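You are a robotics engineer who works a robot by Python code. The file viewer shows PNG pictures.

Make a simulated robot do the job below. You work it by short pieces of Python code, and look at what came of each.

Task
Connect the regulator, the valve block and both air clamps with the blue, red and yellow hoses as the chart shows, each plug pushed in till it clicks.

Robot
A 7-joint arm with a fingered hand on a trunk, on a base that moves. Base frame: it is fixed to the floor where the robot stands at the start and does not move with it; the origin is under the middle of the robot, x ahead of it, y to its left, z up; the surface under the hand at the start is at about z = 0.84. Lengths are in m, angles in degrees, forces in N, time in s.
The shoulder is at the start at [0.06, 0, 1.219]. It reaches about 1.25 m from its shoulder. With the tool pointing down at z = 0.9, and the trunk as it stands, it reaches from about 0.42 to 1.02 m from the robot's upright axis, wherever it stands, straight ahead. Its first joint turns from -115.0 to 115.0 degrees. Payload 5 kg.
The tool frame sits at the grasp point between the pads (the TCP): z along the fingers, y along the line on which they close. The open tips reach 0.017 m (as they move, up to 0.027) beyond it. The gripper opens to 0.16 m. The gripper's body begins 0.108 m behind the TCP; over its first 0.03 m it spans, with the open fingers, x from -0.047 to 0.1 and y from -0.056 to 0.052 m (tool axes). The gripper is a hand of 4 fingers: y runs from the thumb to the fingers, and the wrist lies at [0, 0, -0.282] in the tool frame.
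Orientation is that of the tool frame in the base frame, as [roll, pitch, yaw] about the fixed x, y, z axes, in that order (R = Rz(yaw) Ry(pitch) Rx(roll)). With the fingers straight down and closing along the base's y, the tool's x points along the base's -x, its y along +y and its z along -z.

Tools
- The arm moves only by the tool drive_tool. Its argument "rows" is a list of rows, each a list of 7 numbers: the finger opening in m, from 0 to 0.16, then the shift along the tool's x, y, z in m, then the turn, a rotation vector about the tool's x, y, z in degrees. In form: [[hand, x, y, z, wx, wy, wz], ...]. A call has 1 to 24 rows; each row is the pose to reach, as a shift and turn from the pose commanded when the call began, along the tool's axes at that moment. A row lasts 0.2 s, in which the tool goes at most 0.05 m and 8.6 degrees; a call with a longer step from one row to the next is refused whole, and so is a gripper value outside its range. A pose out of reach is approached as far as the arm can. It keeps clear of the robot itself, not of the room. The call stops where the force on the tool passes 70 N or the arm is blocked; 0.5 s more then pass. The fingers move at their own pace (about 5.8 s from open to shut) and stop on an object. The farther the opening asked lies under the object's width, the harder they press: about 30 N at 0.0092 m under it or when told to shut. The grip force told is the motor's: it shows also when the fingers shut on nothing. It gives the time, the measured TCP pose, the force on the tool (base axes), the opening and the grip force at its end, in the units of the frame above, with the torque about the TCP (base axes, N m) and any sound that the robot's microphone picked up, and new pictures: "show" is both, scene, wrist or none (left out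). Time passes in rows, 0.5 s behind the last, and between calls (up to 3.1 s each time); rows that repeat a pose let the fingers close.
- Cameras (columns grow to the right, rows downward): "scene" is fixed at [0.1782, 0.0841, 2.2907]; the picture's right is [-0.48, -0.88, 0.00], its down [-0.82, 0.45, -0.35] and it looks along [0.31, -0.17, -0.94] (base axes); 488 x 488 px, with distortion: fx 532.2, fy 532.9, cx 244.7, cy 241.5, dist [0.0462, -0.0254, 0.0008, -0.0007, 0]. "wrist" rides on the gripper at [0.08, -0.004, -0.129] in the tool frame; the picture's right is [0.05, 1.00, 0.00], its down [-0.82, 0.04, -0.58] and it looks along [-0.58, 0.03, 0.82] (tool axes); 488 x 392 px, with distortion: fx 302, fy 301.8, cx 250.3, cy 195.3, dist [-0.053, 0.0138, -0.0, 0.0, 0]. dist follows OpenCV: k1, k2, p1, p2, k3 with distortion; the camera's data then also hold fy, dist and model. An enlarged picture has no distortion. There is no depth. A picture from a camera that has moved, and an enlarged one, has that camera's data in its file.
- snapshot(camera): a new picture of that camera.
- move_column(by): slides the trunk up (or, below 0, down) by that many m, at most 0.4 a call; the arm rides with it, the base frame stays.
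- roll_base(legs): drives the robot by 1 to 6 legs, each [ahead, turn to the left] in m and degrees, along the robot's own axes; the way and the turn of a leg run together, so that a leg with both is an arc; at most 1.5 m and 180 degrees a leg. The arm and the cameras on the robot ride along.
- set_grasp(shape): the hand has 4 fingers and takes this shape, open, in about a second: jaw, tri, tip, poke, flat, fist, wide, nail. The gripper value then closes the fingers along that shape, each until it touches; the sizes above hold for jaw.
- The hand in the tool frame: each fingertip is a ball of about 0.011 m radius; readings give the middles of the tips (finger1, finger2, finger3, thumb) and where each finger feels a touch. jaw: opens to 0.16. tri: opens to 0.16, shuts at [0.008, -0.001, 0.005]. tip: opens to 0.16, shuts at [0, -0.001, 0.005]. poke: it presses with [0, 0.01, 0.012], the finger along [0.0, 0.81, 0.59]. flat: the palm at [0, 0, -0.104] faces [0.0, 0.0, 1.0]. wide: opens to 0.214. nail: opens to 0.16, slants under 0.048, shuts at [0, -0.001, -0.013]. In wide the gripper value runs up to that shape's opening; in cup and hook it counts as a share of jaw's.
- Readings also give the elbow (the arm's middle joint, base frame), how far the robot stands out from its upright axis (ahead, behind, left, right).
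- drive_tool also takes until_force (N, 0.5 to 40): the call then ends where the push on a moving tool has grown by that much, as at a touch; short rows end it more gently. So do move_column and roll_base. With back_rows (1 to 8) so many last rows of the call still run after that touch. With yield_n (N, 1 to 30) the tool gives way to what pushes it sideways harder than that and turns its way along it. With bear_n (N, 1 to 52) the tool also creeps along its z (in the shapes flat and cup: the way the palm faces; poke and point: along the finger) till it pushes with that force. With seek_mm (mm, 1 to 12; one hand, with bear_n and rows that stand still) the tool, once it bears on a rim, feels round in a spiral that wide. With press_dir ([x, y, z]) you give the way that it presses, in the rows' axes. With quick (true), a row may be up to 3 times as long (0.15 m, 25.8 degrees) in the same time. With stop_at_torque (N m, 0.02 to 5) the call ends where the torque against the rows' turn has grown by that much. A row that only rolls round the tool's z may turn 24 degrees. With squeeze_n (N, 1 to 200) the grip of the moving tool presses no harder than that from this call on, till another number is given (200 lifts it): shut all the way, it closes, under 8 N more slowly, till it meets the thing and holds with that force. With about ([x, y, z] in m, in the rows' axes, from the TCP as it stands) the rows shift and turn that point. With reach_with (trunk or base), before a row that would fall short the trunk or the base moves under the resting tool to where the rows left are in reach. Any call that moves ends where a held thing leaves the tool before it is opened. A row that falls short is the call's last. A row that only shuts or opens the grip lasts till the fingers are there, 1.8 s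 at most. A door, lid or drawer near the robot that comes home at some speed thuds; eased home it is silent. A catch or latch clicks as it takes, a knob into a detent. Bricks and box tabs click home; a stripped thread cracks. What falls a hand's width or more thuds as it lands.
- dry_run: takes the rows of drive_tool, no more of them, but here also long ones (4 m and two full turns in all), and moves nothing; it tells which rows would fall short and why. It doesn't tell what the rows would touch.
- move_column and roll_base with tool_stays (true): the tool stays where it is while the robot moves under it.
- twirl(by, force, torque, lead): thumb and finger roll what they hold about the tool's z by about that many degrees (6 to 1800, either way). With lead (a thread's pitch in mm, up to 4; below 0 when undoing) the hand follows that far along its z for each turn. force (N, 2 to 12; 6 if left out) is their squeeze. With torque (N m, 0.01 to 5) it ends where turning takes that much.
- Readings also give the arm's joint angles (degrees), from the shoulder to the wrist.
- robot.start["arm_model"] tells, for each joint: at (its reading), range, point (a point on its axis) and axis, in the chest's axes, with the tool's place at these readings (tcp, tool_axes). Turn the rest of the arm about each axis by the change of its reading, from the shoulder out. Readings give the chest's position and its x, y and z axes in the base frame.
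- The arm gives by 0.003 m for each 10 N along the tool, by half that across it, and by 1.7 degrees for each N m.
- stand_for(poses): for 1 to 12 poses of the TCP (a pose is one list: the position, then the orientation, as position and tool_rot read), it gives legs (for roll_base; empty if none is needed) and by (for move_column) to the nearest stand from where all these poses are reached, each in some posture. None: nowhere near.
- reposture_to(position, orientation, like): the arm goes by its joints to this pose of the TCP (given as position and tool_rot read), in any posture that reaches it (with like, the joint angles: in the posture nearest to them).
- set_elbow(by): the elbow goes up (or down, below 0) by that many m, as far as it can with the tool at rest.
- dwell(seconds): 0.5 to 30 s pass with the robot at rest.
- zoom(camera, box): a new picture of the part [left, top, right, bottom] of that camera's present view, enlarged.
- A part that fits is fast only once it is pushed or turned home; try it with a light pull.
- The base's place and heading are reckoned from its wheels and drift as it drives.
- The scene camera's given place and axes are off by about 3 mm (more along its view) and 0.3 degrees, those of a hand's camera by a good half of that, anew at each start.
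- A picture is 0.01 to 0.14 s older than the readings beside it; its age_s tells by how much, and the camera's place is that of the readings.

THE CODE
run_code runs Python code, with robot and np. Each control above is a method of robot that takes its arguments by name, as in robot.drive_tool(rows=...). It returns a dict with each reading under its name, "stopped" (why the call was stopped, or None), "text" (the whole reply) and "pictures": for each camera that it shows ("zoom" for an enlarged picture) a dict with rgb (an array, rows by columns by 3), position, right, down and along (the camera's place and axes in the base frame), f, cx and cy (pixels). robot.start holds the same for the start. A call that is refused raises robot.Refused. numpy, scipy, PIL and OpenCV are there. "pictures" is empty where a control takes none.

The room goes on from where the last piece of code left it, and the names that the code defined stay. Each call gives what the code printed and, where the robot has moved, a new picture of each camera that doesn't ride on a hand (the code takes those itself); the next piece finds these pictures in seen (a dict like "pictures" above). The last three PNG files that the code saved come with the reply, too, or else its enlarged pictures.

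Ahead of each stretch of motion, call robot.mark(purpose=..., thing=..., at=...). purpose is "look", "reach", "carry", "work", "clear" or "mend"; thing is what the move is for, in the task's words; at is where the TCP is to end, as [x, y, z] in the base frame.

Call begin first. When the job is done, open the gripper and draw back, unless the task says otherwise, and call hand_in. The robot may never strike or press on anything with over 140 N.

Request:
begin()

```text
The code runs in /workdir/runs/start0.
time_s: 0.0
position: [0.4244, -0.5899, 1.176]
tool_rot: [-179.9, 0.0, 180.0]
wrist_force: [-0.1, 0.5, -0.3]
ft_torque: [0.0, 0.02, 0.0]
opening: 0.16
grasp_force: 0.1
shape: jaw
fingertips: [[0.0302, 0.0896, 0.007], [-0.0001, 0.0895, 0.007], [-0.0302, 0.0896, 0.0073], [-0.0001, -0.0927, 0.003]]
joint angles: [79.9, 30.3, 30.4, 91.4, -16.7, 62.8, -135.3]
elbow: [0.1323, -0.2775, 1.6318]
trunk travel left (down, up): [-0.574, 0.416]
robot x, y, heading: [-0.0012, 0.0036, -0.1]
stands out: [0.49, 0.31, 0.35, 0.697]
chest position: [-0.0006, -0.0014, 1.2188]
chest axes: [[1.0, 0.0, 0.0], [0.0, 1.0, 0.0002], [0.0, -0.0002, 1.0]]
at 0 s; pictures: scene
```

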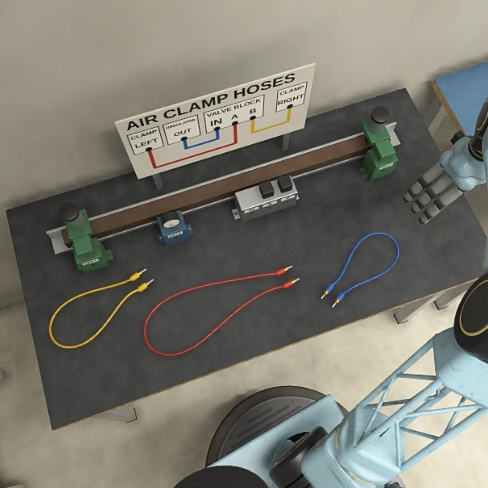

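```python
import json
print({k:(v if k not in('pictures',) else None) for k,v in robot.start.items()})
from PIL import Image
z=robot.zoom(camera='scene',box=[110,50,330,200]);
p=z['pictures']['zoom']; print({k:v for k,v in p.items() if k!='rgb'}, p['rgb'].shape)
z=robot.zoom(camera='scene',box=[220,160,310,240]);
z=robot.snapshot(camera='wrist')
Image.fromarray(z['pictures']['wrist']['rgb']).save('w.png')
Image.fromarray(p['rgb']).save('chart.png')
```

```text
{'stopped': None, 'text': 'time_s: 0.0\nposition: [0.4244, -0.5899, 1.176]\ntool_rot: [-179.9, 0.0, 180.0]\nwrist_force: [-0.1, 0.5, -0.3]\nft_torque: [0.0, 0.02, 0.0]\nopening: 0.16\ngrasp_force: 0.1\nshape: jaw\nfingertips: [[0.0302, 0.0896, 0.007], [-0.0001, 0.0895, 0.007], [-0.0302, 0.0896, 0.0073], [-0.0001, -0.0927, 0.003]]\njoint angles: [79.9, 30.3, 30.4, 91.4, -16.7, 62.8, -135.3]\nelbow: [0.1323, -0.2775, 1.6318]\ntrunk travel left (down, up): [-0.574, 0.416]\nrobot x, y, heading: [-0.0012, 0.0036, -0.1]\nstands out: [0.49, 0.31, 0.35, 0.697]\nchest position: [-0.0006, -0.0014, 1.2188]\nchest axes: [[1.0, 0.0, 0.0], [0.0, 1.0, 0.0002], [0.0, -0.0002, 1.0]]', 'time_s': 0.0, 'position': [0.4244, -0.5899, 1.176], 'tool_rot': [-179.9, 0.0, 180.0], 'wrist_force': [-0.1, 0.5, -0.3], 'ft_torque': [0.0, 0.02, 0.0], 'opening': 0.16, 'grasp_force': 0.1, 'shape': 'jaw', 'fingertips': [[0.0302, 0.0896, 0.007], [-0.0001, 0.0895, 0.007], [-0.0302, 0.0896, 0.0073], [-0.0001, -0.0927, 0.003]], 'joint angles': [79.9, 30.3, 30.4, 91.4, -16.7, 62.8, -135.3], 'elbow': [0.1323, -0.2775, 1.6318], 'trunk travel left (down, up)': [-0.574, 0.416], 'robot x, y, heading': [-0.0012, 0.0036, -0.1], 'stands out': [0.49, 0.31, 0.35, 0.697], 'chest position': [-0.0006, -0.0014, 1.2188], 'chest axes': [[1.0, 0.0, 0.0], [0.0, 1.0, 0.0002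], [0.0, -0.0002, 1.0]], 'pictures': None, 'arm_model': {'at': [79.88, 30.27, 30.38, 91.44, -16.69, 62.84, -135.25], 'range': [[-112.0, 112.0], [-18.0, 155.0], [-147.0, 147.0], [2.0, 147.0], [-164.0, 164.0], [-115.0, 115.0], [-172.0, 172.0]], 'point': [[0.06, 0.0002, -0.0999], [0.06, 0.0002, 0.0001], [0.0732, -0.0741, 0.1294], [0.1313, -0.2753, 0.4125], [0.2282, -0.3906, 0.382], [0.4245, -0.5886, 0.239], [0.4245, -0.5887, 0.169]], 'axis': [[0.0, -0.0002, -1.0], [0.9844, 0.1757, 0.0], [0.0886, -0.4961, 0.8637], [0.7725, 0.5816, 0.2549], [0.6264, -0.632, -0.4563], [0.71, 0.7042, -0.0007], [-0.0003, -0.0006, -1.0]], 'slides': [False, False, False, False, False, False, False], 'tcp': [0.4244, -0.5888, -0.0427], 'tool_axes': [[-1.0, -0.0003, 0.0003], [-0.0003, 1.0, -0.0006], [-0.0003, -0.0006, -1.0]]}}
{'position': array([0.1782, 0.0841, 2.2907]), 'right': array([-0.4794, -0.8776,  0.    ]), 'down': array([-0.8226,  0.4494, -0.3484]), 'along': array([ 0.3058, -0.167 , -0.9373]), 'f': 1183.6, 'cx': 298.4, 'cy': 501.5, 'age_s': 0.028} (488, 488, 3)
at 0 s; pictures: w.png, chart.png
```

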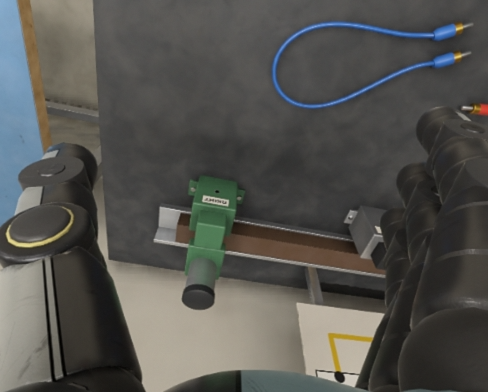

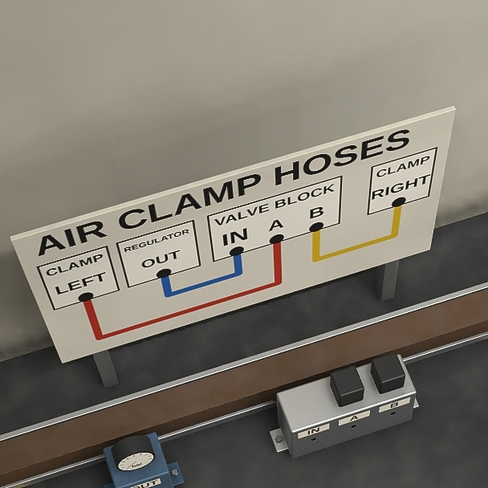

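```python
Z={}
def zm(name,box,cam='scene'):
    z=robot.zoom(camera=cam,box=box); p=z['pictures']['zoom']; Z[name]=p; return p
def mont(names,fn,s=1):
    ims=[Image.fromarray(Z[n]['rgb']) for n in names]
    W=sum(i.width for i in ims); H=max(i.height for i in ims)
    m=Image.new('RGB',(W,H)); x=0
    for i in ims: m.paste(i,(x,0)); x+=i.width
    if s!=1: m=m.resize((int(W*s),int(H*s)),Image.LANCZOS)
    m.save(fn)
zm('valve',[226,160,306,240]); zm('reg',[140,195,210,265]); zm('cl',[55,205,125,275]); zm('cr',[345,120,415,190])
zm('y',[105,250,165,310]); zm('r',[255,250,315,310]); zm('b',[305,265,365,325])
mont(['valve','reg'],'a.png'); mont(['cl','cr'],'b.png'); mont(['y','r','b'],'c.png')
```

```text
at 0 s; pictures: a.png, b.png, c.png
```

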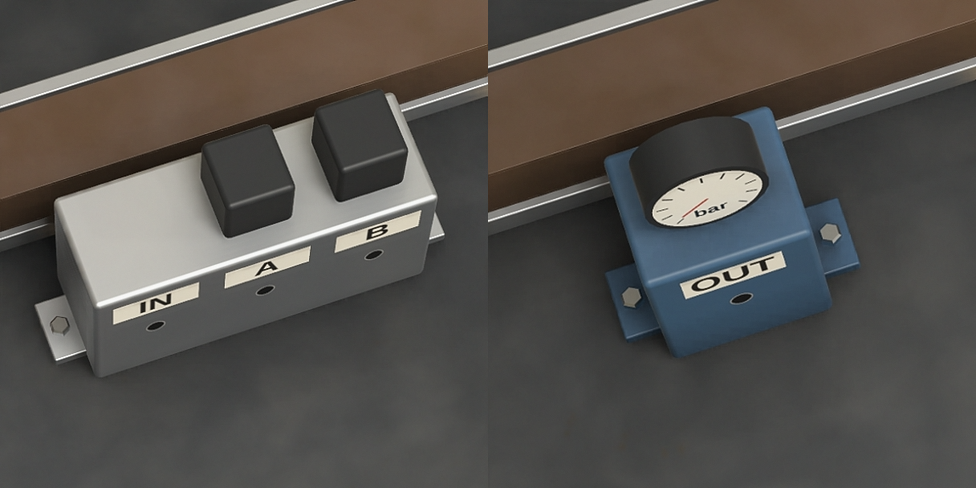

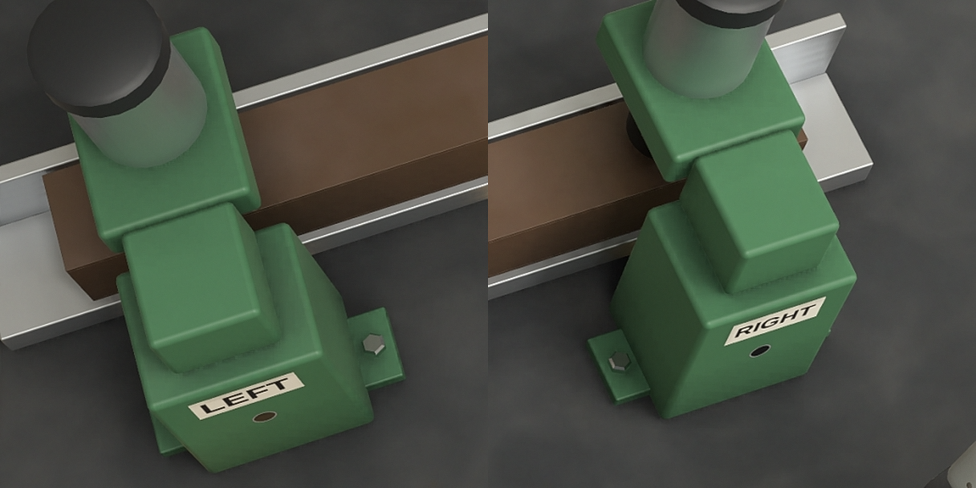

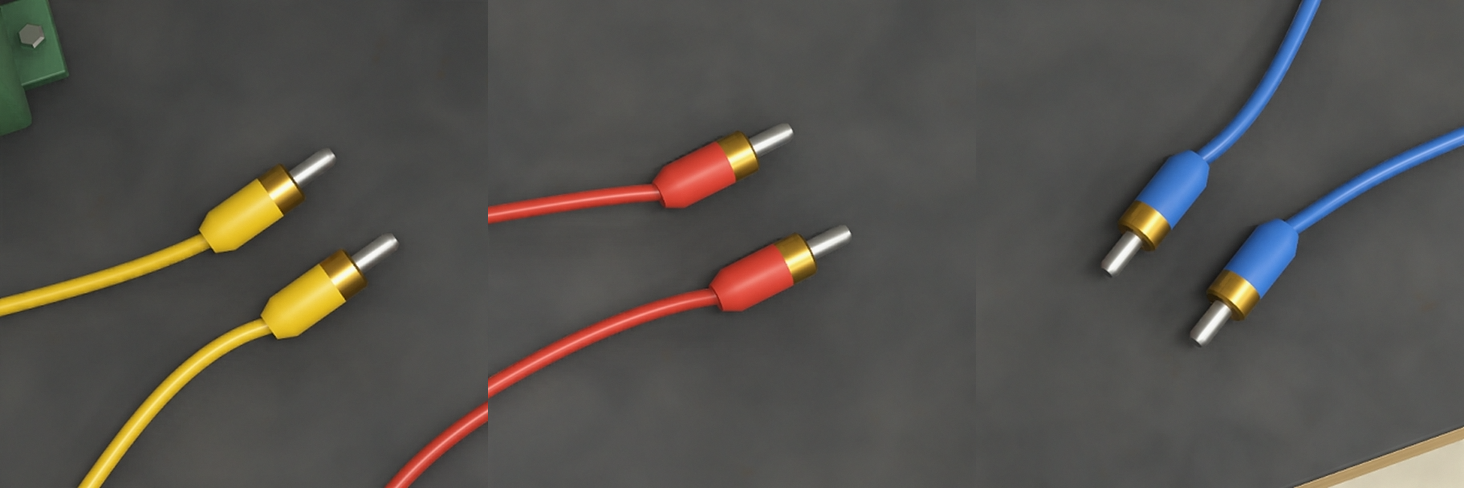

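```python
def ray(p,u,v):
    d=np.array(p['along'])+np.array(p['right'])*(u-p['cx'])/p['f']+np.array(p['down'])*(v-p['cy'])/p.get('fy',p['f'])
    return np.array(p['position']),d/np.linalg.norm(d)
def onz(p,u,v,z):
    o,d=ray(p,u,v); return o+d*(z-o[2])/d[2]
def tri(rs):
    A=np.zeros((3,3));b=np.zeros(3)
    for o,d in rs:
        M=np.eye(3)-np.outer(d,d);A+=M;b+=M@o
    x=np.linalg.solve(A,b)
    return x,[float(np.linalg.norm(np.cross(x-o,d))) for o,d in rs]
def proj(p,X):
    X=np.array(X)-p['position']; z=X@p['along']
    return np.array([p['cx']+p['f']*(X@p['right'])/z,p['cy']+p['f']*(X@p['down'])/z])
zm('w_cr',[175,155,255,235],'wrist'); zm('w_b',[408,5,488,85],'wrist'); zm('w_v',[325,190,405,270],'wrist')
mont(['w_cr','w_b','w_v'],'a.png')
for n in Z: print(n,Z[n]['rgb'].shape,{k:v for k,v in Z[n].items() if k!='rgb'})
zm('all',[0,40,488,450]); mont(['all'],'b.png',2)
```

```text
valve (488, 488, 3) {'position': array([0.1782, 0.0841, 2.2907]), 'right': array([-0.4794, -0.8776,  0.    ]), 'down': array([-0.8226,  0.4494, -0.3484]), 'along': array([ 0.3058, -0.167 , -0.9373]), 'f': 3247.3, 'cx': 114.2, 'cy': 496.7, 'age_s': 0.028}
reg (488, 488, 3) {'position': array([0.1782, 0.0841, 2.2907]), 'right': array([-0.4794, -0.8776,  0.    ]), 'down': array([-0.8226,  0.4494, -0.3484]), 'along': array([ 0.3058, -0.167 , -0.9373]), 'f': 3713.9, 'cx': 729.4, 'cy': 324.1, 'age_s': 0.028}
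cl (488, 488, 3) {'position': array([0.1782, 0.0841, 2.2907]), 'right': array([-0.4794, -0.8776,  0.    ]), 'down': array([-0.8226,  0.4494, -0.3484]), 'along': array([ 0.3058, -0.167 , -0.9373]), 'f': 3722.4, 'cx': 1320.8, 'cy': 254.6, 'age_s': 0.028}
cr (488, 488, 3) {'position': array([0.1782, 0.0841, 2.2907]), 'right': array([-0.4794, -0.8776,  0.    ]), 'down': array([-0.8226,  0.4494, -0.3484]), 'along': array([ 0.3058, -0.167 , -0.9373]), 'f': 3726.7, 'cx': -700.0, 'cy': 847.0, 'age_s': 0.028}
y (488, 488, 3) {'position': array([0.1782, 0.0841, 2.2907]), 'right': array([-0.4794, -0.8776,  0.    ]), 'down': array([-0.8226,  0.4494, -0.3484]), 'along': array([ 0.3058, -0.167 , -0.9373]), 'f': 4342.8, 'cx': 1136.3, 'cy': -69.0, 'age_s': 0.028}
r (488, 488, 3) {'position': array([0.1782, 0.0841, 2.2907]), 'right': array([-0.4794, -0.8776,  0.    ]), 'down': array([-0.8226,  0.4494, -0.3484]), 'along': array([ 0.3058, -0.167 , -0.9373]), 'f': 4331.2, 'cx': -83.8, 'cy': -68.5, 'age_s': 0.028}
b (488, 488, 3) {'position': array([0.1782, 0.0841, 2.2907]), 'right': array([-0.4794, -0.8776,  0.    ]), 'down': array([-0.8226,  0.4494, -0.3484]), 'along': array([ 0.3058, -0.167 , -0.9373]), 'f': 4336.9, 'cx': -490.7, 'cy': -190.4, 'age_s': 0.028}
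w_cr (392, 488, 3) {'position': array([ 0.3448, -0.5938,  1.3054]), 'right': array([-5.080e-02,  9.987e-01,  6.000e-04]), 'down': array([0.8155, 0.0412, 0.5773]), 'along': array([ 0.5765,  0.0298, -0.8165]), 'f': 1471.1, 'cx': 416.5, 'cy': 197.2, 'age_s': 0.046}
w_b (392, 488, 3) {'position': array([ 0.3448, -0.5938,  1.3054]), 'right': array([-5.080e-02,  9.987e-01,  6.000e-04]), 'down': array([0.8155, 0.0412, 0.5773]), 'along': array([ 0.5765,  0.0298, -0.8165]), 'f': 1373.9, 'cx': -686.3, 'cy': 904.1, 'age_s': 0.046}
w_v (392, 488, 3) {'position': array([ 0.3448, -0.5938,  1.3054]), 'right': array([-5.080e-02,  9.987e-01,  6.000e-04]), 'down': array([0.8155, 0.0412, 0.5773]), 'along': array([ 0.5765,  0.0298, -0.8165]), 'f': 1454.0, 'cx': -315.0, 'cy': 25.7, 'age_s': 0.046}
at 0 s; pictures: a.png, b.png
```

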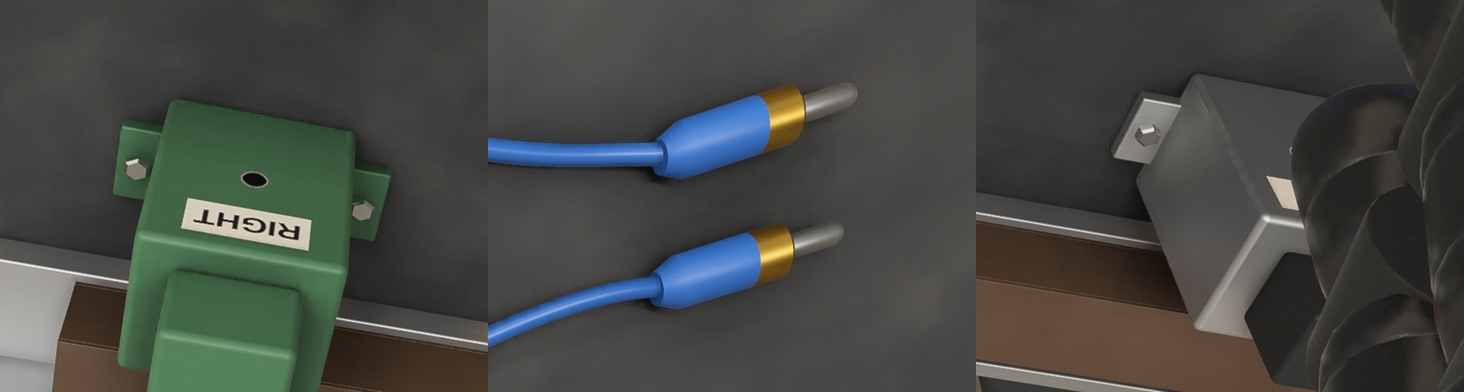

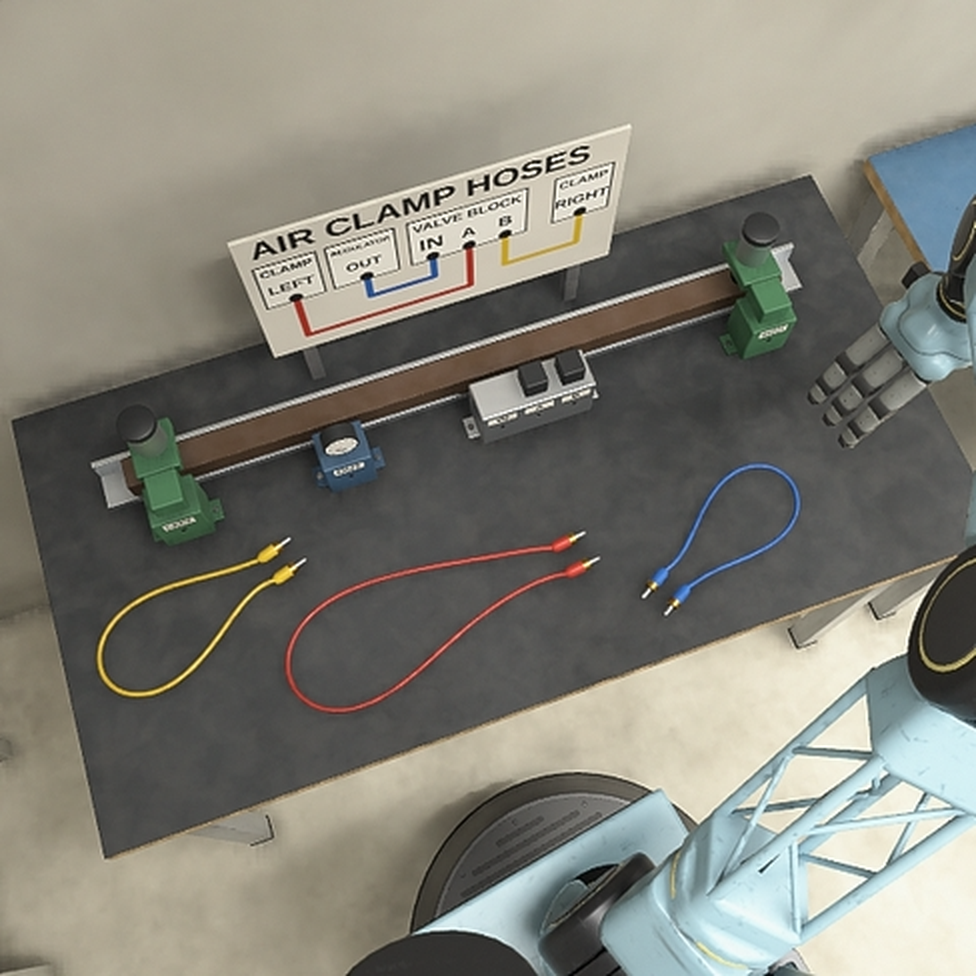

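```python
np.set_printoptions(precision=4,suppress=True,linewidth=150)
print('hole R',tri([ray(Z['cr'],760-488,351),ray(Z['w_cr'],254.5,179.5)]))
print('bolt',tri([ray(Z['cr'],619-488,360),ray(Z['w_cr'],363,212)]))
print('R bottom left corner',tri([ray(Z['cr'],665-488,418),ray(Z['w_cr'],354,130)]))
print('R bottom right corner',tri([ray(Z['cr'],808-488,373),ray(Z['w_cr'],172,99)]))
print('R label TL',tri([ray(Z['cr'],733-488,326),ray(Z['w_cr'],309,250)]))
print('R label TR',tri([ray(Z['cr'],826-488,297),ray(Z['w_cr'],181,229)]))
print('R label BL',tri([ray(Z['cr'],724-488,346),ray(Z['w_cr'],311,219)]))
print('R label BR',tri([ray(Z['cr'],816-488,317),ray(Z['w_cr'],187,198)]))
print('blue near tip',tri([ray(Z['b'],1196-976,343),ray(Z['w_b'],857-488,91)]))
print('blue far tip',tri([ray(Z['b'],1107-976,273),ray(Z['w_b'],843-488,231)]))
print('blue near rear',tri([ray(Z['b'],1291-976,227),ray(Z['w_b'],660-488,156)]))
print('blue far rear',tri([ray(Z['b'],1202-976,158),ray(Z['w_b'],656-488,288)]))
print('valve top right front',tri([ray(Z['valve'],437,198),ray(Z['w_v'],1266-976,217)]))
print('valve bottom right front',tri([ray(Z['valve'],424,273),ray(Z['w_v'],1196-976,74)]))
for nm,pts in dict(valve=[(100,378),(424,273)],reg=[(675-488,358),(831-488,308)],cl=[(212,474),(373,422)],cr=[(665-488,418),(808-488,373)]).items():
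    a,b=[onz(Z[nm],*q,0.84) for q in pts]; print(nm,a,b,np.degrees(np.arctan2(*(a-b)[1::-1])),np.linalg.norm(a-b))
for q in [(12,420),(808,176),(105,857),(920,578)]: print(onz(Z['all'],q[0]/2,q[1]/2,0.84))
```

```text
hole R (array([ 0.6361, -0.6347,  0.8858]), [0.0002790915175121895, 0.0002790915175122069])
bolt (array([ 0.6735, -0.5969,  0.8504]), [0.0005046777065062238, 0.0005046777065063872])
R bottom left corner (array([ 0.6422, -0.6019,  0.8429]), [0.00029427239483946304, 0.0002942723948391256])
R bottom right corner (array([ 0.6309, -0.6686,  0.8437]), [0.00032399376698630185, 0.0003239937669862944])
R label TL (array([ 0.64  , -0.6139,  0.9198]), [0.00014134775687042885, 0.0001413477568701441])
R label TR (array([ 0.6328, -0.6554,  0.9203]), [0.0004298851522111928, 0.0004298851522113905])
R label BL (array([ 0.6398, -0.6142,  0.9026]), [0.00024221402531624415, 0.00024221402531620582])
R label BR (array([ 0.6327, -0.6556,  0.9031]), [0.00041756011950991247, 0.0004175601195101056])
blue near tip (array([ 0.3648, -0.2911,  0.8514]), [0.001493162369488871, 0.0014931623694889728])
blue far tip (array([ 0.4003, -0.2774,  0.8515]), [0.0017246614210525294, 0.0017246614210526885])
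blue near rear (array([ 0.3836, -0.3408,  0.852 ]), [0.0015587651380355404, 0.0015587651380355538])
blue far rear (array([ 0.4189, -0.3272,  0.852 ]), [0.0014707556403989039, 0.0014707556403990344])
valve top right front (array([ 0.6829, -0.3624,  0.9258]), [0.0014538605484713243, 0.0014538605484715362])
valve bottom right front (array([ 0.6814, -0.3629,  0.8442]), [0.0016094545529058712, 0.0016094545529061605])
valve [ 0.7085 -0.1977  0.84  ] [ 0.6813 -0.3633  0.84  ] 80.67910943330942 0.16785967335247368
reg [0.7463 0.0305 0.84  ] [ 0.7351 -0.0363  0.84  ] 80.48032178850698 0.06772711800595292
cl [0.7842 0.2672 0.84  ] [0.7732 0.2008 0.84  ] 80.61402349210292 0.06730553116582876
cr [ 0.6434 -0.6035  0.84  ] [ 0.6318 -0.6703  0.84  ] 80.17950282096847 0.06775457370957333
[1.0754 0.3949 0.84  ]
[ 0.8684 -0.8797  0.84  ]
[0.4394 0.4998 0.84  ]
[ 0.2388 -0.6348  0.84  ]
at 0 s; pictures: none, as the robot has not moved
```

```python
zm('hand',[395,130,488,230]); zm('wt',[0,120,130,250],'wrist'); zm('wf',[370,95,488,240],'wrist')
mont(['hand','wt','wf'],'a.png')
# top-down map
import cv2
def topmap(p,z=0.845,x0=0.2,x1=1.0,y0=-0.8,y1=0.55,res=0.001):
    xs=np.arange(x1,x0,-res); ys=np.arange(y1,y0,-res)
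    X,Y=np.meshgrid(xs,ys,indexing='ij'); P=np.stack([X,Y,np.full_like(X,z)],-1)-p['position']
    zz=P@p['along']; u=p['cx']+p['f']*(P@p['right'])/zz; v=p['cy']+p['f']*(P@p['down'])/zz
    im=cv2.remap(np.ascontiguousarray(p['rgb']),u.astype(np.float32),v.astype(np.float32),cv2.INTER_CUBIC)
    for x in np.arange(np.ceil(x0*10)/10,x1,0.1):
        r=int(round((x1-x)/res)); cv2.line(im,(0,r),(im.shape[1],r),(120,120,120),1); cv2.putText(im,'%.1f'%x,(2,r-2),0,0.5,(255,255,255),1)
    for y in np.arange(np.ceil(y0*10)/10,y1,0.1):
        c=int(round((y1-y)/res)); cv2.line(im,(c,0),(c,im.shape[0]),(120,120,120),1); cv2.putText(im,'%.1f'%y,(c+2,14),0,0.5,(255,255,255),1)
    return im
Image.fromarray(topmap(Z['all'])).save('b.png')
ports={}
for nm,(zn,u,v) in dict(IN=('valve',155.5,325.5),A=('valve',265.5,290),B=('valve',374.5,255),OUT=('reg',741.5-488,298),LEFT=('cl',264.5,416.5),RIGHT=('cr',760-488,351)).items():
    ports[nm]=onz(Z[zn],u,v,0.886); print(nm,ports[nm], ports[nm]@np.array([np.cos(np.radians(-9.5)),np.sin(np.radians(-9.5)),0]))
plugs={}
for nm,(zn,t,r) in dict(Yfar=('y',(333,154),(204,240)),Ynear=('y',(396,239),(266,325)),Rfar=('r',(792-488,129),(657-488,192)),Rnear=('r',(850-488,231),(714-488,295)),Bfar=('b',(1107-976,273),(1202-976,158)),Bnear=('b',(1196-976,343),(1291-976,227))).items():
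    a=onz(Z[zn],*t,0.849); b=onz(Z[zn],*r,0.849); plugs[nm]=(a,b); print(nm,a,b,np.linalg.norm(a-b),np.degrees(np.arctan2(*(a-b)[1::-1])))
```

```text
IN [ 0.7026 -0.2245  0.886 ] 0.73003614797858
A [ 0.6937 -0.2789  0.886 ] 0.7302062041205838
B [ 0.6847 -0.3333  0.886 ] 0.7302897459367994
OUT [ 0.7387 -0.0026  0.886 ] 0.7289827414599667
LEFT [0.7771 0.2339 0.886 ] 0.7278040734161397
RIGHT [ 0.6358 -0.6344  0.886 ] 0.7318066824904078
Yfar [0.7098 0.1119 0.849 ] [0.703  0.1641 0.849 ] 0.052652485984609004 -82.48757787645808
Ynear [0.6715 0.1058 0.849 ] [0.6651 0.158  0.849 ] 0.05256808191484296 -83.00895779651358
Rfar [ 0.5191 -0.2563  0.849 ] [ 0.5217 -0.2036  0.849 ] 0.05285728227672717 -92.9026776611786
Rnear [ 0.4775 -0.2552  0.849 ] [ 0.4802 -0.2024  0.849 ] 0.05288658310790172 -92.95747577069586
Bfar [ 0.3989 -0.278   0.849 ] [ 0.4179 -0.328   0.849 ] 0.05346754358628038 110.82228695838576
Bnear [ 0.3636 -0.2918  0.849 ] [ 0.3825 -0.3418  0.849 ] 0.05344390172045786 110.66329200087935
at 0 s; pictures: a.png, b.png
```

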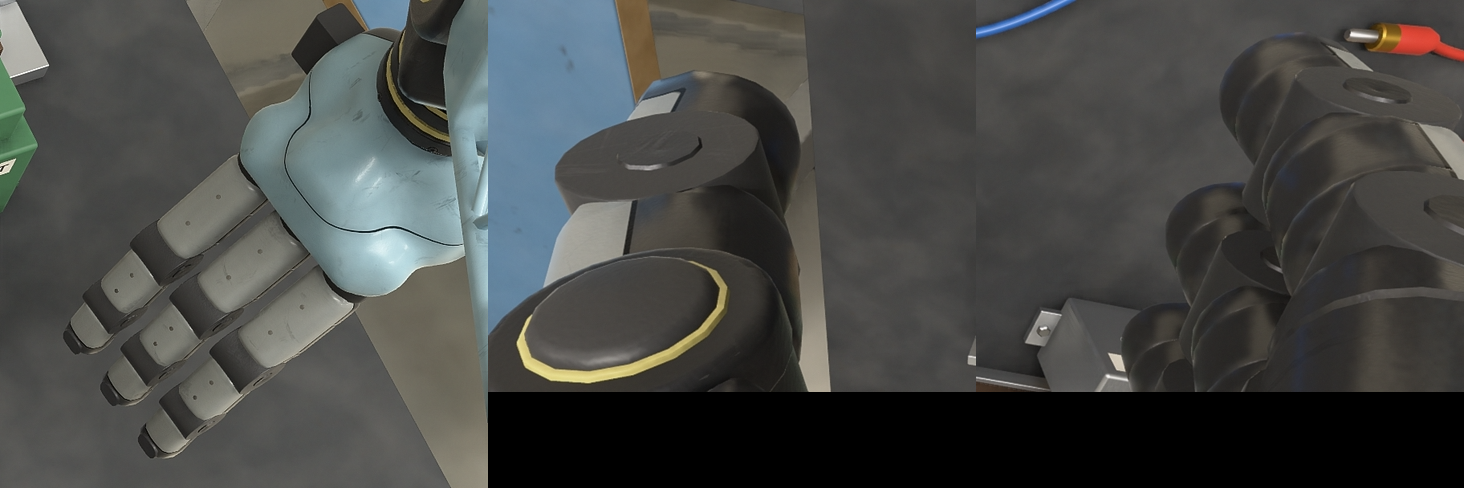

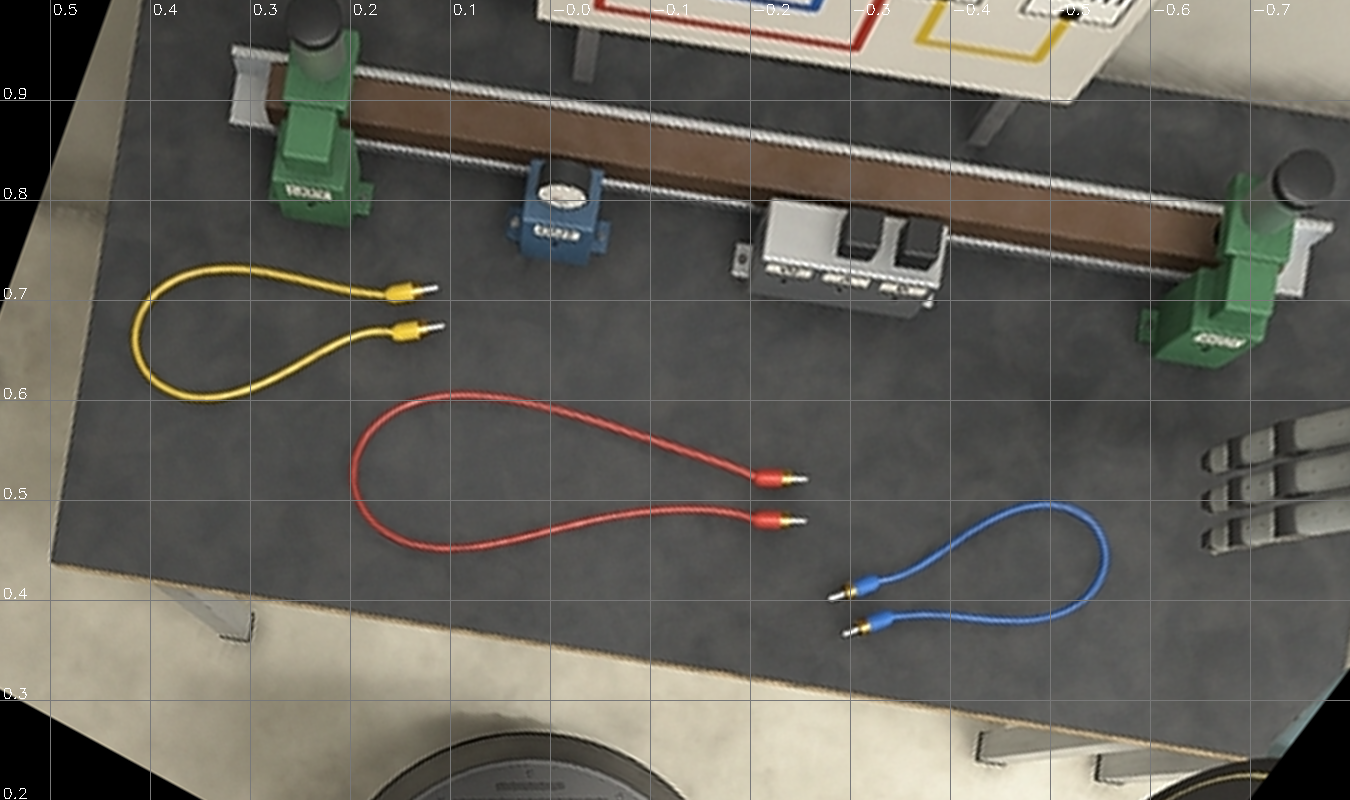

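```python
robot.mark(purpose='reach',thing='yellow hose, first plug',at=[0.705,0.147,0.858])
r=robot.set_grasp(shape='tip'); print(r['text'])
zm('hand',[385,120,488,230]); Z['w']=robot.snapshot(camera='wrist')['pictures']['wrist']
mont(['hand','w'],'a.png',1.4)
```

```text
time_s: 0.9
position: [0.4244, -0.5899, 1.176]
tool_rot: [-179.9, 0.0, 180.0]
wrist_force: [-0.1, 0.5, 0.1]
ft_torque: [0.0, 0.0, 0.0]
opening: 0.16
grasp_force: 0.1
shape: tip
fingertips: [[0.03, 0.1241, -0.0134], [-0.0001, 0.0895, 0.007], [-0.0301, 0.1234, -0.0137], [-0.0004, -0.0934, 0.0044]]
joint angles: [79.9, 30.3, 30.4, 91.4, -16.7, 62.8, -135.3]
elbow: [0.1323, -0.2775, 1.6318]
trunk travel left (down, up): [-0.574, 0.416]
robot x, y, heading: [-0.0012, 0.0036, -0.1]
stands out: [0.49, 0.31, 0.35, 0.698]
chest position: [-0.0006, -0.0014, 1.2188]
chest axes: [[1.0, 0.0, 0.0], [0.0, 1.0, 0.0002], [0.0, -0.0002, 1.0]]
at 1 s; pictures: scene, a.png
```

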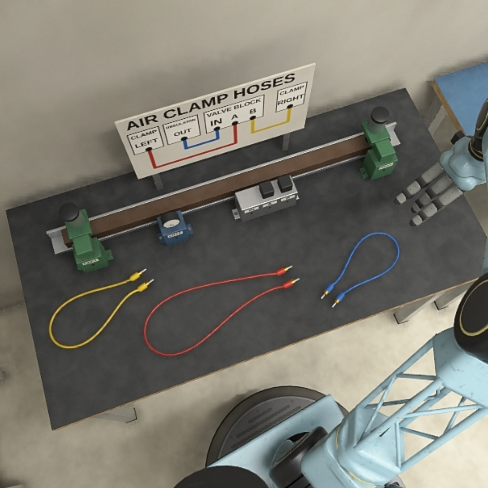

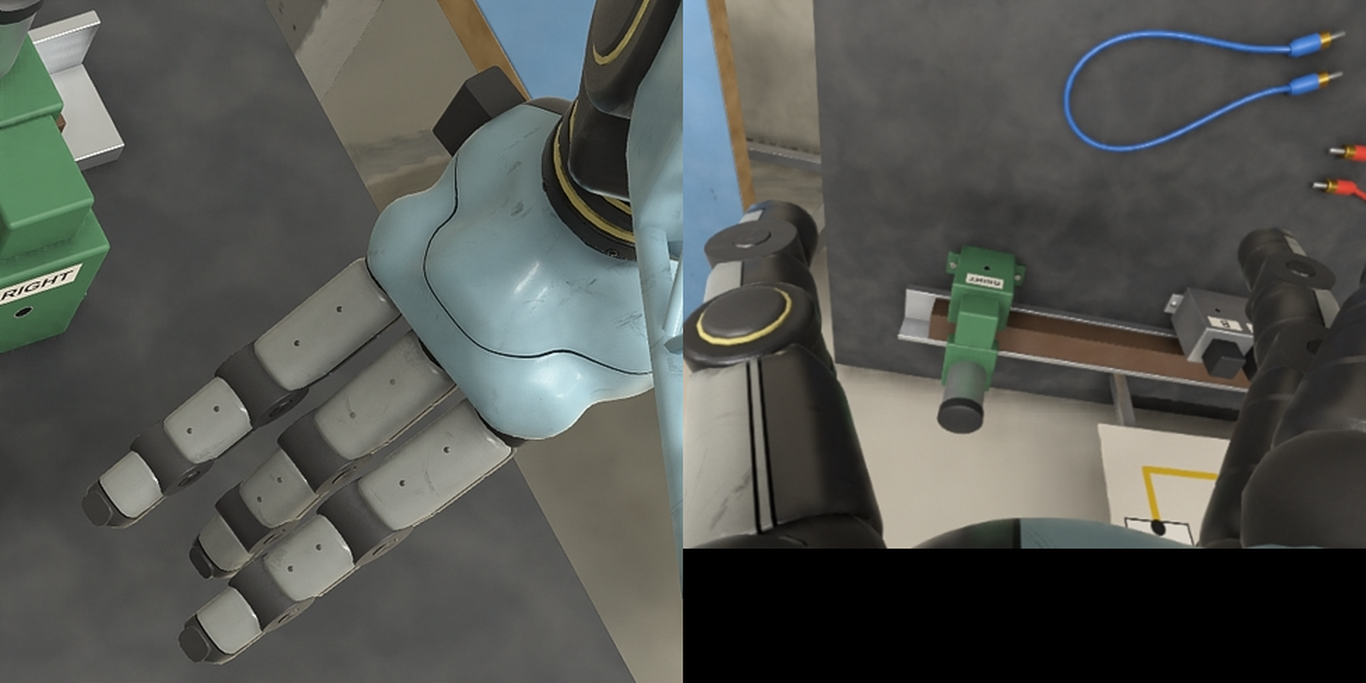

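```python
from scipy.spatial.transform import Rotation as Rot
from scipy.interpolate import PchipInterpolator, CubicSpline
print('base top FL',tri([ray(Z['cr'],706-488,326),ray(Z['w_cr'],346,268)]))
print('post top FL',tri([ray(Z['cr'],745-488,256),ray(Z['w_cr'],294,353)]))
print('post top FR',tri([ray(Z['cr'],838-488,226),ray(Z['w_cr'],160,333)]))
print('tab L',[onz(Z['cl'],*q,0.846) for q in [(385,308),(405,374),(366,387)]])
def Rtool(h,tilt=0,roll=0):
    # heading h: direction of the plug; tilt: wrist leans back; roll: finger side up
    R0=np.diag([-1.,1,-1])
    return Rot.from_euler('z',h,degrees=True).as_matrix()@Rot.from_euler('x',roll,degrees=True).as_matrix()@Rot.from_euler('y',-tilt,degrees=True).as_matrix()@R0
print(Rtool(0,25,0), Rtool(0,0,15))
def meas(r): return np.array(r['position'],float),Rot.from_euler('xyz',r['tool_rot'],degrees=True).as_matrix()
S={}
S['r']=r; S['p'],S['R']=meas(r); S['open']=0.16; S['ang']=np.array([0.,0,0])
def rows_for(poses,p0=None,R0=None):
    p0=S['p'] if p0 is None else p0; R0=S['R'] if R0 is None else R0
    return [[float(o)]+[float(v) for v in R0.T@(np.array(p)-p0)]+[float(v) for v in Rot.from_matrix(R0.T@R).as_rotvec(degrees=True)] for p,R,o in poses]
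def plan(wps,vs=0.046,va=8.0,ease=(2,3),nmin=1):
    # wps: list of (pos,(h,tilt,roll)); smooth path from the present pose
    K=np.array([np.r_[S['p'],S['ang']]]+[np.r_[w[0],w[1]] for w in wps],float)
    d=np.maximum(np.linalg.norm(np.diff(K[:,:3],axis=0),axis=1)/vs,np.linalg.norm(np.diff(K[:,3:],axis=0),axis=1)/va)
    t=np.r_[0,np.cumsum(np.sqrt(d+1e-9))]
    f=PchipInterpolator(t,K,axis=0); tt=np.linspace(0,t[-1],1500); Q=f(tt)
    RR=Rot.from_matrix(np.array([Rtool(*q[3:]) for q in Q]))
    da=np.degrees((RR[:-1].inv()*RR[1:]).magnitude())
    c=np.r_[0,np.cumsum(np.maximum(np.linalg.norm(np.diff(Q[:,:3],axis=0),axis=1)/vs,da/va)+1e-12)]
    n=nmin
    while True:
        i=np.arange(n); w=np.minimum(1,np.minimum((i+1)/(ease[0]+1),(n-i)/(ease[1]+1)))
        if w.sum()>=c[-1]: break
        n+=1
    s=np.cumsum(w)/w.sum()*c[-1]
    return f(np.interp(s,c,tt))
def brief(r):
    print({k:r.get(k) for k in ('time_s','stopped','position','tool_rot','wrist_force','ft_torque','opening','grasp_force','joint angles')})
    for l in r['text'].split('\n'):
        if not l.startswith(('time_s','position','tool_rot','wrist_force','ft_torque','opening','grasp_force','joint angles','shape','trunk','robot x','stands','chest')): print('  ',l)
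LOG=[]
def run(Q,opening=None,**kw):
    op=S['open'] if opening is None else opening
    ops=np.broadcast_to(op,(len(Q),))
    nc=int(np.ceil(len(Q)/24))
    for idx in np.array_split(np.arange(len(Q)),nc):
        poses=[(Q[i,:3],Rtool(*Q[i,3:]),ops[i]) for i in idx]
        r=robot.drive_tool(rows=rows_for(poses),**kw); S['r']=r; LOG.append(r)
        S['p'],S['R'],S['open']=poses[-1]; S['p']=S['p'].copy(); S['ang']=Q[idx[-1],3:].copy()
        if r['stopped']:
            S['p']=meas(r)[0]; print('STOPPED'); break
    brief(r); pm,Rm=meas(r); print('  err',pm-S['p'],Rot.from_matrix(Rm@S['R'].T).as_rotvec(degrees=True))
    return r
def dry(wps):
    return robot.dry_run(rows=rows_for([(w[0],Rtool(*w[1]),S['open']) for w in wps]))['text']
def hd(h): return np.array([np.cos(np.radians(h)),np.sin(np.radians(h)),0])
H=-9.4; N=hd(H); L=hd(H+90); UP=np.array([0,0,1.])
print(dry([([0.667,0.14,0.93],(-90,10,0)),([0.667,0.14,0.858],(-90,10,0)),([0.62,-0.2,0.93],(-70,10,0)),([0.57,-0.62,0.89],(H,10,0)),([0.615,-0.63,0.89],(H,10,0)),([0.6,-0.3,0.95],(40,10,0)),([0.65,-0.05,0.86],(85,10,0))]))
print(len(plan([([0.667,0.14,0.92],(-90,10,0))],vs=0.049)))
```

```text
base top FL (array([ 0.6436, -0.6016,  0.9243]), [0.00010793742038969076, 0.00010793742038962641])
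post top FL (array([ 0.6513, -0.6163,  0.9583]), [4.652820059552398e-05, 4.6528200595490345e-05])
post top FR (array([ 0.6448, -0.6574,  0.9584]), [0.00032489714633810406, 0.00032489714633840883])
tab L [array([0.8137, 0.1762, 0.846 ]), array([0.7834, 0.1806, 0.846 ]), array([0.7859, 0.1968, 0.846 ])]
[[-0.9063  0.      0.4226]
 [ 0.      1.      0.    ]
 [-0.4226  0.     -0.9063]] [[-1.      0.      0.    ]
 [ 0.      0.9659  0.2588]
 [ 0.      0.2588 -0.9659]]
every row is in reach
fingertips at the last pose, as now bent (base frame): [[0.523, -0.07, 0.87], [0.56, -0.04, 0.854], [0.529, -0.011, 0.88], [0.742, -0.056, 0.857]]
20
at 1 s; pictures: scene
```

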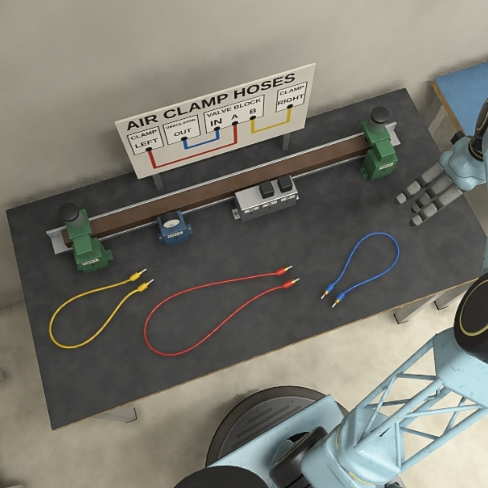

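```python
def hand_spheres(op):
    s=[]
    def chain(pts,r):
        pts=np.array(pts,float)
        for a,b in zip(pts[:-1],pts[1:]):
            for t in np.linspace(0,1,5): s.append(np.r_[a+(b-a)*t,r])
    for x in(-0.03,0.03): chain([(x,0.04,-0.115),(x,0.085,-0.075),(x,0.11,-0.043),(x,0.124,-0.0135)],0.0125)
    chain([(0,0.04,-0.115),(0,0.065+op/3,-0.06),(0,0.03+op/2,-0.022),(0,0.011+op/2,0.006)],0.012)
    chain([(0,-0.04,-0.115),(0,-0.065-op/3,-0.06),(0,-0.03-op/2,-0.022),(0,-0.013-op/2,0.004)],0.013)
    for x in(-0.035,0.035): chain([(x,-0.04,-0.118),(x,0.04,-0.118)],0.016)
    chain([(0.085,-0.03,-0.125),(0.085,0.03,-0.125)],0.02)
    return np.array(s)
# boxes: port, n-range, l-range, top
BOX=[('LEFT',0,0.075,-0.035,0.035,0.926),('LEFT',0.008,0.06,-0.022,0.022,0.96),('LEFT',0.05,0.13,-0.03,0.03,1.04),('LEFT',0.015,0.05,-0.053,0.053,0.852),
('RIGHT',0,0.075,-0.035,0.035,0.926),('RIGHT',0.008,0.06,-0.022,0.022,0.96),('RIGHT',0.05,0.13,-0.03,0.03,1.04),('RIGHT',0.015,0.05,-0.053,0.053,0.852),
('OUT',0,0.06,-0.035,0.035,0.926),('OUT',0.012,0.045,-0.025,0.025,0.975),('A',0,0.055,-0.085,0.085,0.926),('A',0.01,0.045,-0.07,0.015,0.96)]
def clear(Q,op=0.024):
    hs=hand_spheres(op); out=[]
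    for q in Q:
        P=q[:3]+hs[:,:3]@Rtool(*q[3:]).T; best=(9,)
        for b in BOX:
            D=P-ports[b[0]]; n=D@N; l=D@L
            d=np.sqrt(np.maximum(0,np.maximum(b[1]-n,n-b[2]))**2+np.maximum(0,np.maximum(b[3]-l,l-b[4]))**2+np.maximum(0,P[:,2]-b[5])**2)-hs[:,3]
            i=d.argmin()
            if d[i]<best[0]: best=(round(float(d[i]),4),b[0],hs[i,:3].round(3).tolist())
        out.append(best)
    return min(out),int(np.argmin([o[0] for o in out])),len(Q)
Q=plan([([0.60,0.02,1.02],(-78,10,0)),([0.667,0.141,0.90],(-90,10,0))])
print(clear(Q)); print(clear(np.array([[0.667,0.143,0.858,-90,10,0]])))
if clear(Q)[0][0]>0.004:
    run(Q,0.024)
    Z['w']=robot.snapshot(camera='wrist')['pictures']['wrist']; zm('h1',[165,95,325,223],'wrist'); zm('s',[50,190,190,330])
    mont(['w','h1','s'],'a.png')
```

```text
((0.0087, 'LEFT', [0.03, 0.114, -0.036]), 20, 21)
((0.0019, 'LEFT', [0.03, 0.124, -0.013]), 0, 1)
{'time_s': 5.7, 'stopped': None, 'position': [0.666, 0.1435, 0.9003], 'tool_rot': [180.0, 9.9, 90.2], 'wrist_force': [-0.6, 0.0, -0.4], 'ft_torque': [0.0, 0.01, -0.01], 'opening': 0.0245, 'grasp_force': 0.0, 'joint angles': [-6.4, 43.5, 14.3, 107.8, -33.1, 37.3, 44.9]}
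   fingertips: [[0.03, 0.1215, -0.0131], [0.0002, 0.0218, 0.0059], [-0.0298, 0.121, -0.0131], [-0.0002, -0.0252, 0.0034]]
   elbow: [0.4306, 0.0536, 1.5517]
   joints allow a turn about the tool's z of: [200.0, -240.0]
  err [-0.001   0.0025  0.0003] [0.1    0.0002 0.2   ]
at 6 s; pictures: scene, a.png
```

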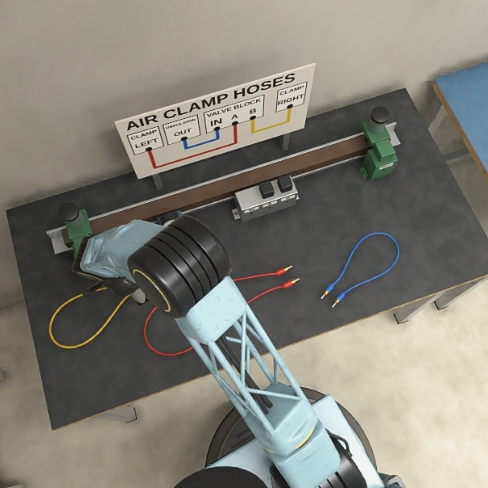

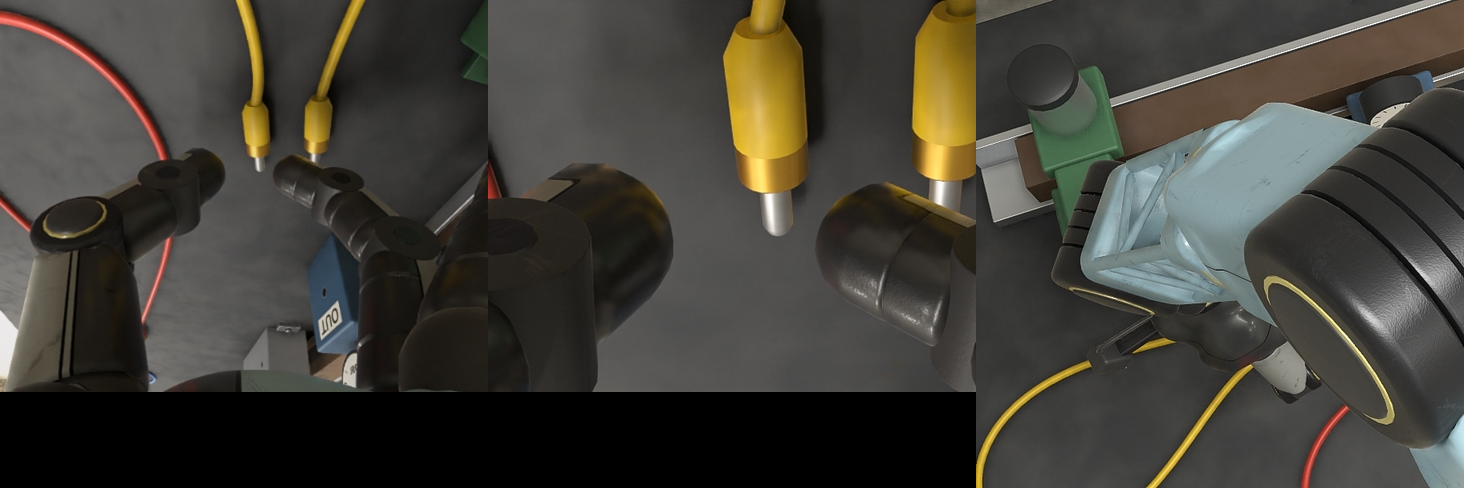

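```python
print({k:v for k,v in Z['w'].items() if k!='rgb'})
def rayw(p,u,v):
    if 'dist' in p:
        K=np.array([[p['f'],0,p['cx']],[0,p.get('fy',p['f']),p['cy']],[0,0,1]])
        x,y=cv2.undistortPoints(np.array([[[u,v]]],float),K,np.array(p['dist'],float))[0,0]
        d=p['along']+x*p['right']+y*p['down']; return np.array(p['position']),d/np.linalg.norm(d)
    return ray(p,u,v)
pm,Rm=meas(S['r'])
print('cam in tool',Rm.T@(Z['w']['position']-pm), Rm.T@Z['w']['right'],Rm.T@Z['w']['down'],Rm.T@Z['w']['along'])
for nm,(u,v,x) in dict(fd=(340,176,.011),fm=(410,234,.012),td=(167,172,.013),tm=(70,217,.014)).items():
    o,d=rayw(Z['w'],u,v); o=Rm.T@(o-pm); d=Rm.T@d; print(nm,o+d*(x-o[0])/d[0])
print('tip',tri([ray(Z['y'],396,239),ray(Z['h1'],778-488,230)]))
print('rear',tri([ray(Z['y'],266,325),ray(Z['h1'],764-488,27)]))
print('OUT',tri([ray(Z['reg'],741.5-488,298),rayw(Z['w'],324.5,292.5)]))
for f in S['r']['fingertips'][1::2]: print(proj(Z['h1'],pm+Rm@np.array(f)))
zm('h2',[205,92,305,175],'wrist'); zm('h3',[270,92,370,175],'wrist'); zm('h4',[265,130,445,275],'wrist'); zm('out1',[290,260,370,325],'wrist')
mont(['h2','h3'],'a.png',1.5); mont(['h4','out1'],'b.png',1.5)
```

```text
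{'position': array([0.6604, 0.2435, 1.0136]), 'right': array([ 0.9985,  0.0538, -0.0078]), 'down': array([ 0.0435, -0.7035,  0.7093]), 'along': array([ 0.0327, -0.7086, -0.7048]), 'f': 302.0, 'cx': 250.3, 'cy': 195.3, 'fy': 301.8, 'dist': array([-0.053 ,  0.0138, -0.    ,  0.    ,  0.    ]), 'model': 'radial', 'age_s': 0.025}
cam in tool [ 0.0791 -0.0053 -0.1288] [ 0.0509  0.9987 -0.001 ] [-0.8151  0.041  -0.5778] [-0.577   0.0302  0.8162]
fd [ 0.011   0.0383 -0.0149]
fm [ 0.012   0.0532 -0.0531]
td [ 0.013  -0.0365 -0.0211]
tm [ 0.014  -0.0612 -0.0533]
tip (array([0.6725, 0.1054, 0.8498]), [0.001210290611372547, 0.0012102906113727351])
rear (array([0.6658, 0.1573, 0.8507]), [0.0012798060700729519, 0.0012798060700726685])
OUT (array([ 0.7386, -0.0025,  0.8867]), [0.00017627892444460752, 0.0001762789244441579])
[393.8353 234.0716]
[116.5017 231.5899]
at 6 s; pictures: a.png, b.png
```

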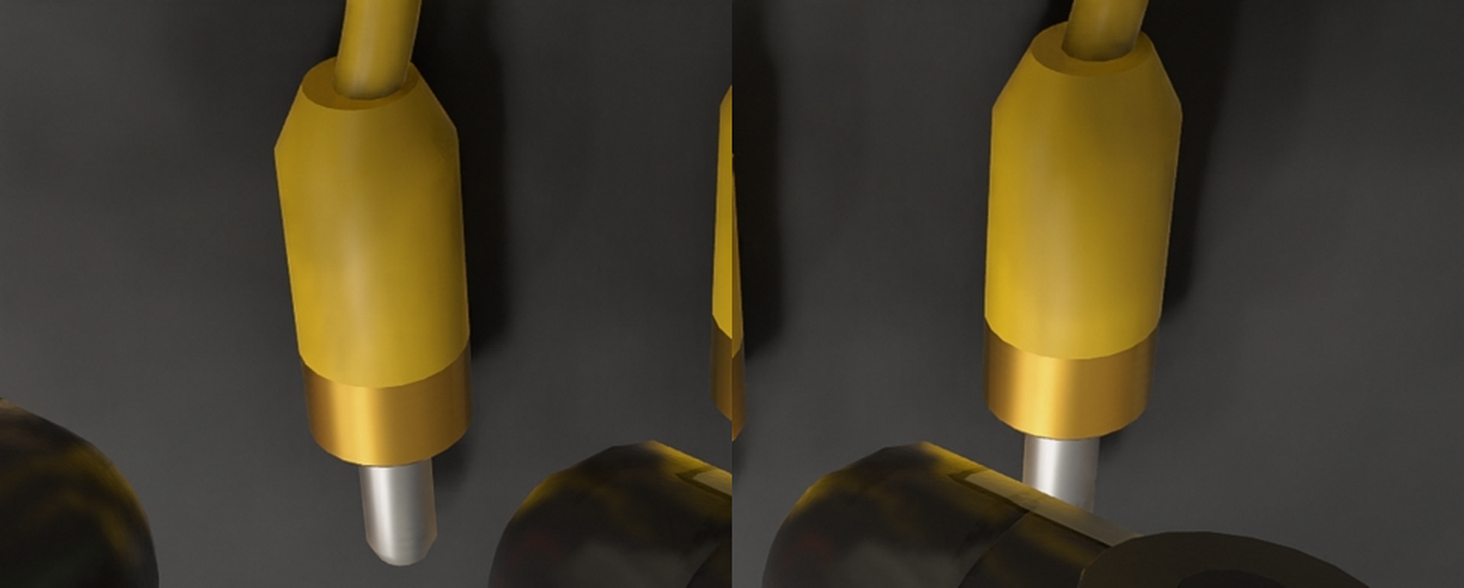

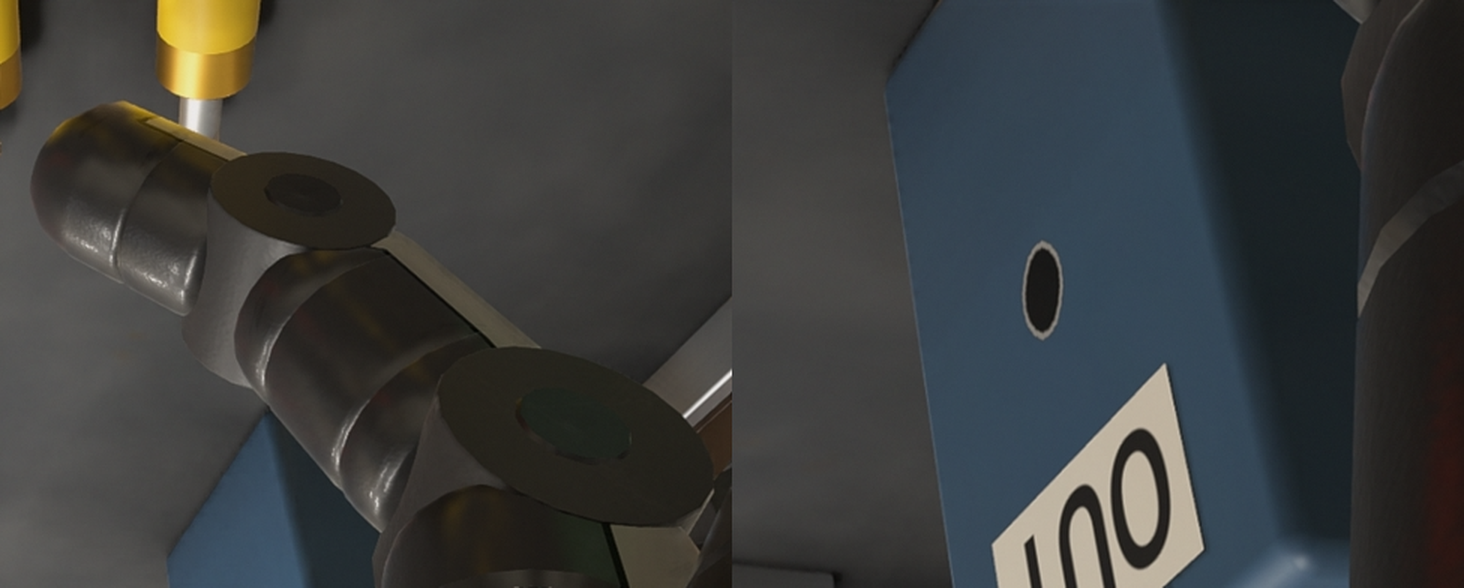

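```python
from scipy.ndimage import map_coordinates, gaussian_filter
from scipy.optimize import least_squares
for nm,pts in dict(h2=[(301,352),(470,343),(275,148),(458,135),(300,88),(421,76),(310,425),(470,415),(365,540),(437,535),(402,560)],h3=[(985-732,322),(1162-732,322),(993-732,112),(1181-732,112)]).items():
    P=[onz(Z[nm],u/1.5,v/1.5,0.850) for u,v in pts]
    for i in range(0,len(P)-1,2): print(nm,(P[i]+P[i+1])/2,np.linalg.norm(P[i]-P[i+1]))
    if len(P)%2: print(P[-1])
# from the scene zoom of the red near plug (seen from the side)
im=Image.fromarray(Z['r']['rgb']).crop((205,200,385,330)).resize((1440,1040),Image.BICUBIC); im.save('a.png')
```

```text
h2 [0.6702 0.1296 0.85  ] 0.015698578913387367
h2 [0.667  0.1506 0.85  ] 0.015721002431682164
h2 [0.6662 0.1561 0.85  ] 0.010197387249170093
h2 [0.6712 0.1213 0.85  ] 0.015318971544062398
h2 [0.6734 0.1068 0.85  ] 0.00725015502185109
[0.6737 0.1039 0.85  ]
h3 [0.7081 0.1349 0.85  ] 0.016299812397692615
h3 [0.7048 0.1559 0.85  ] 0.015971709000697935
at 6 s; pictures: a.png
```

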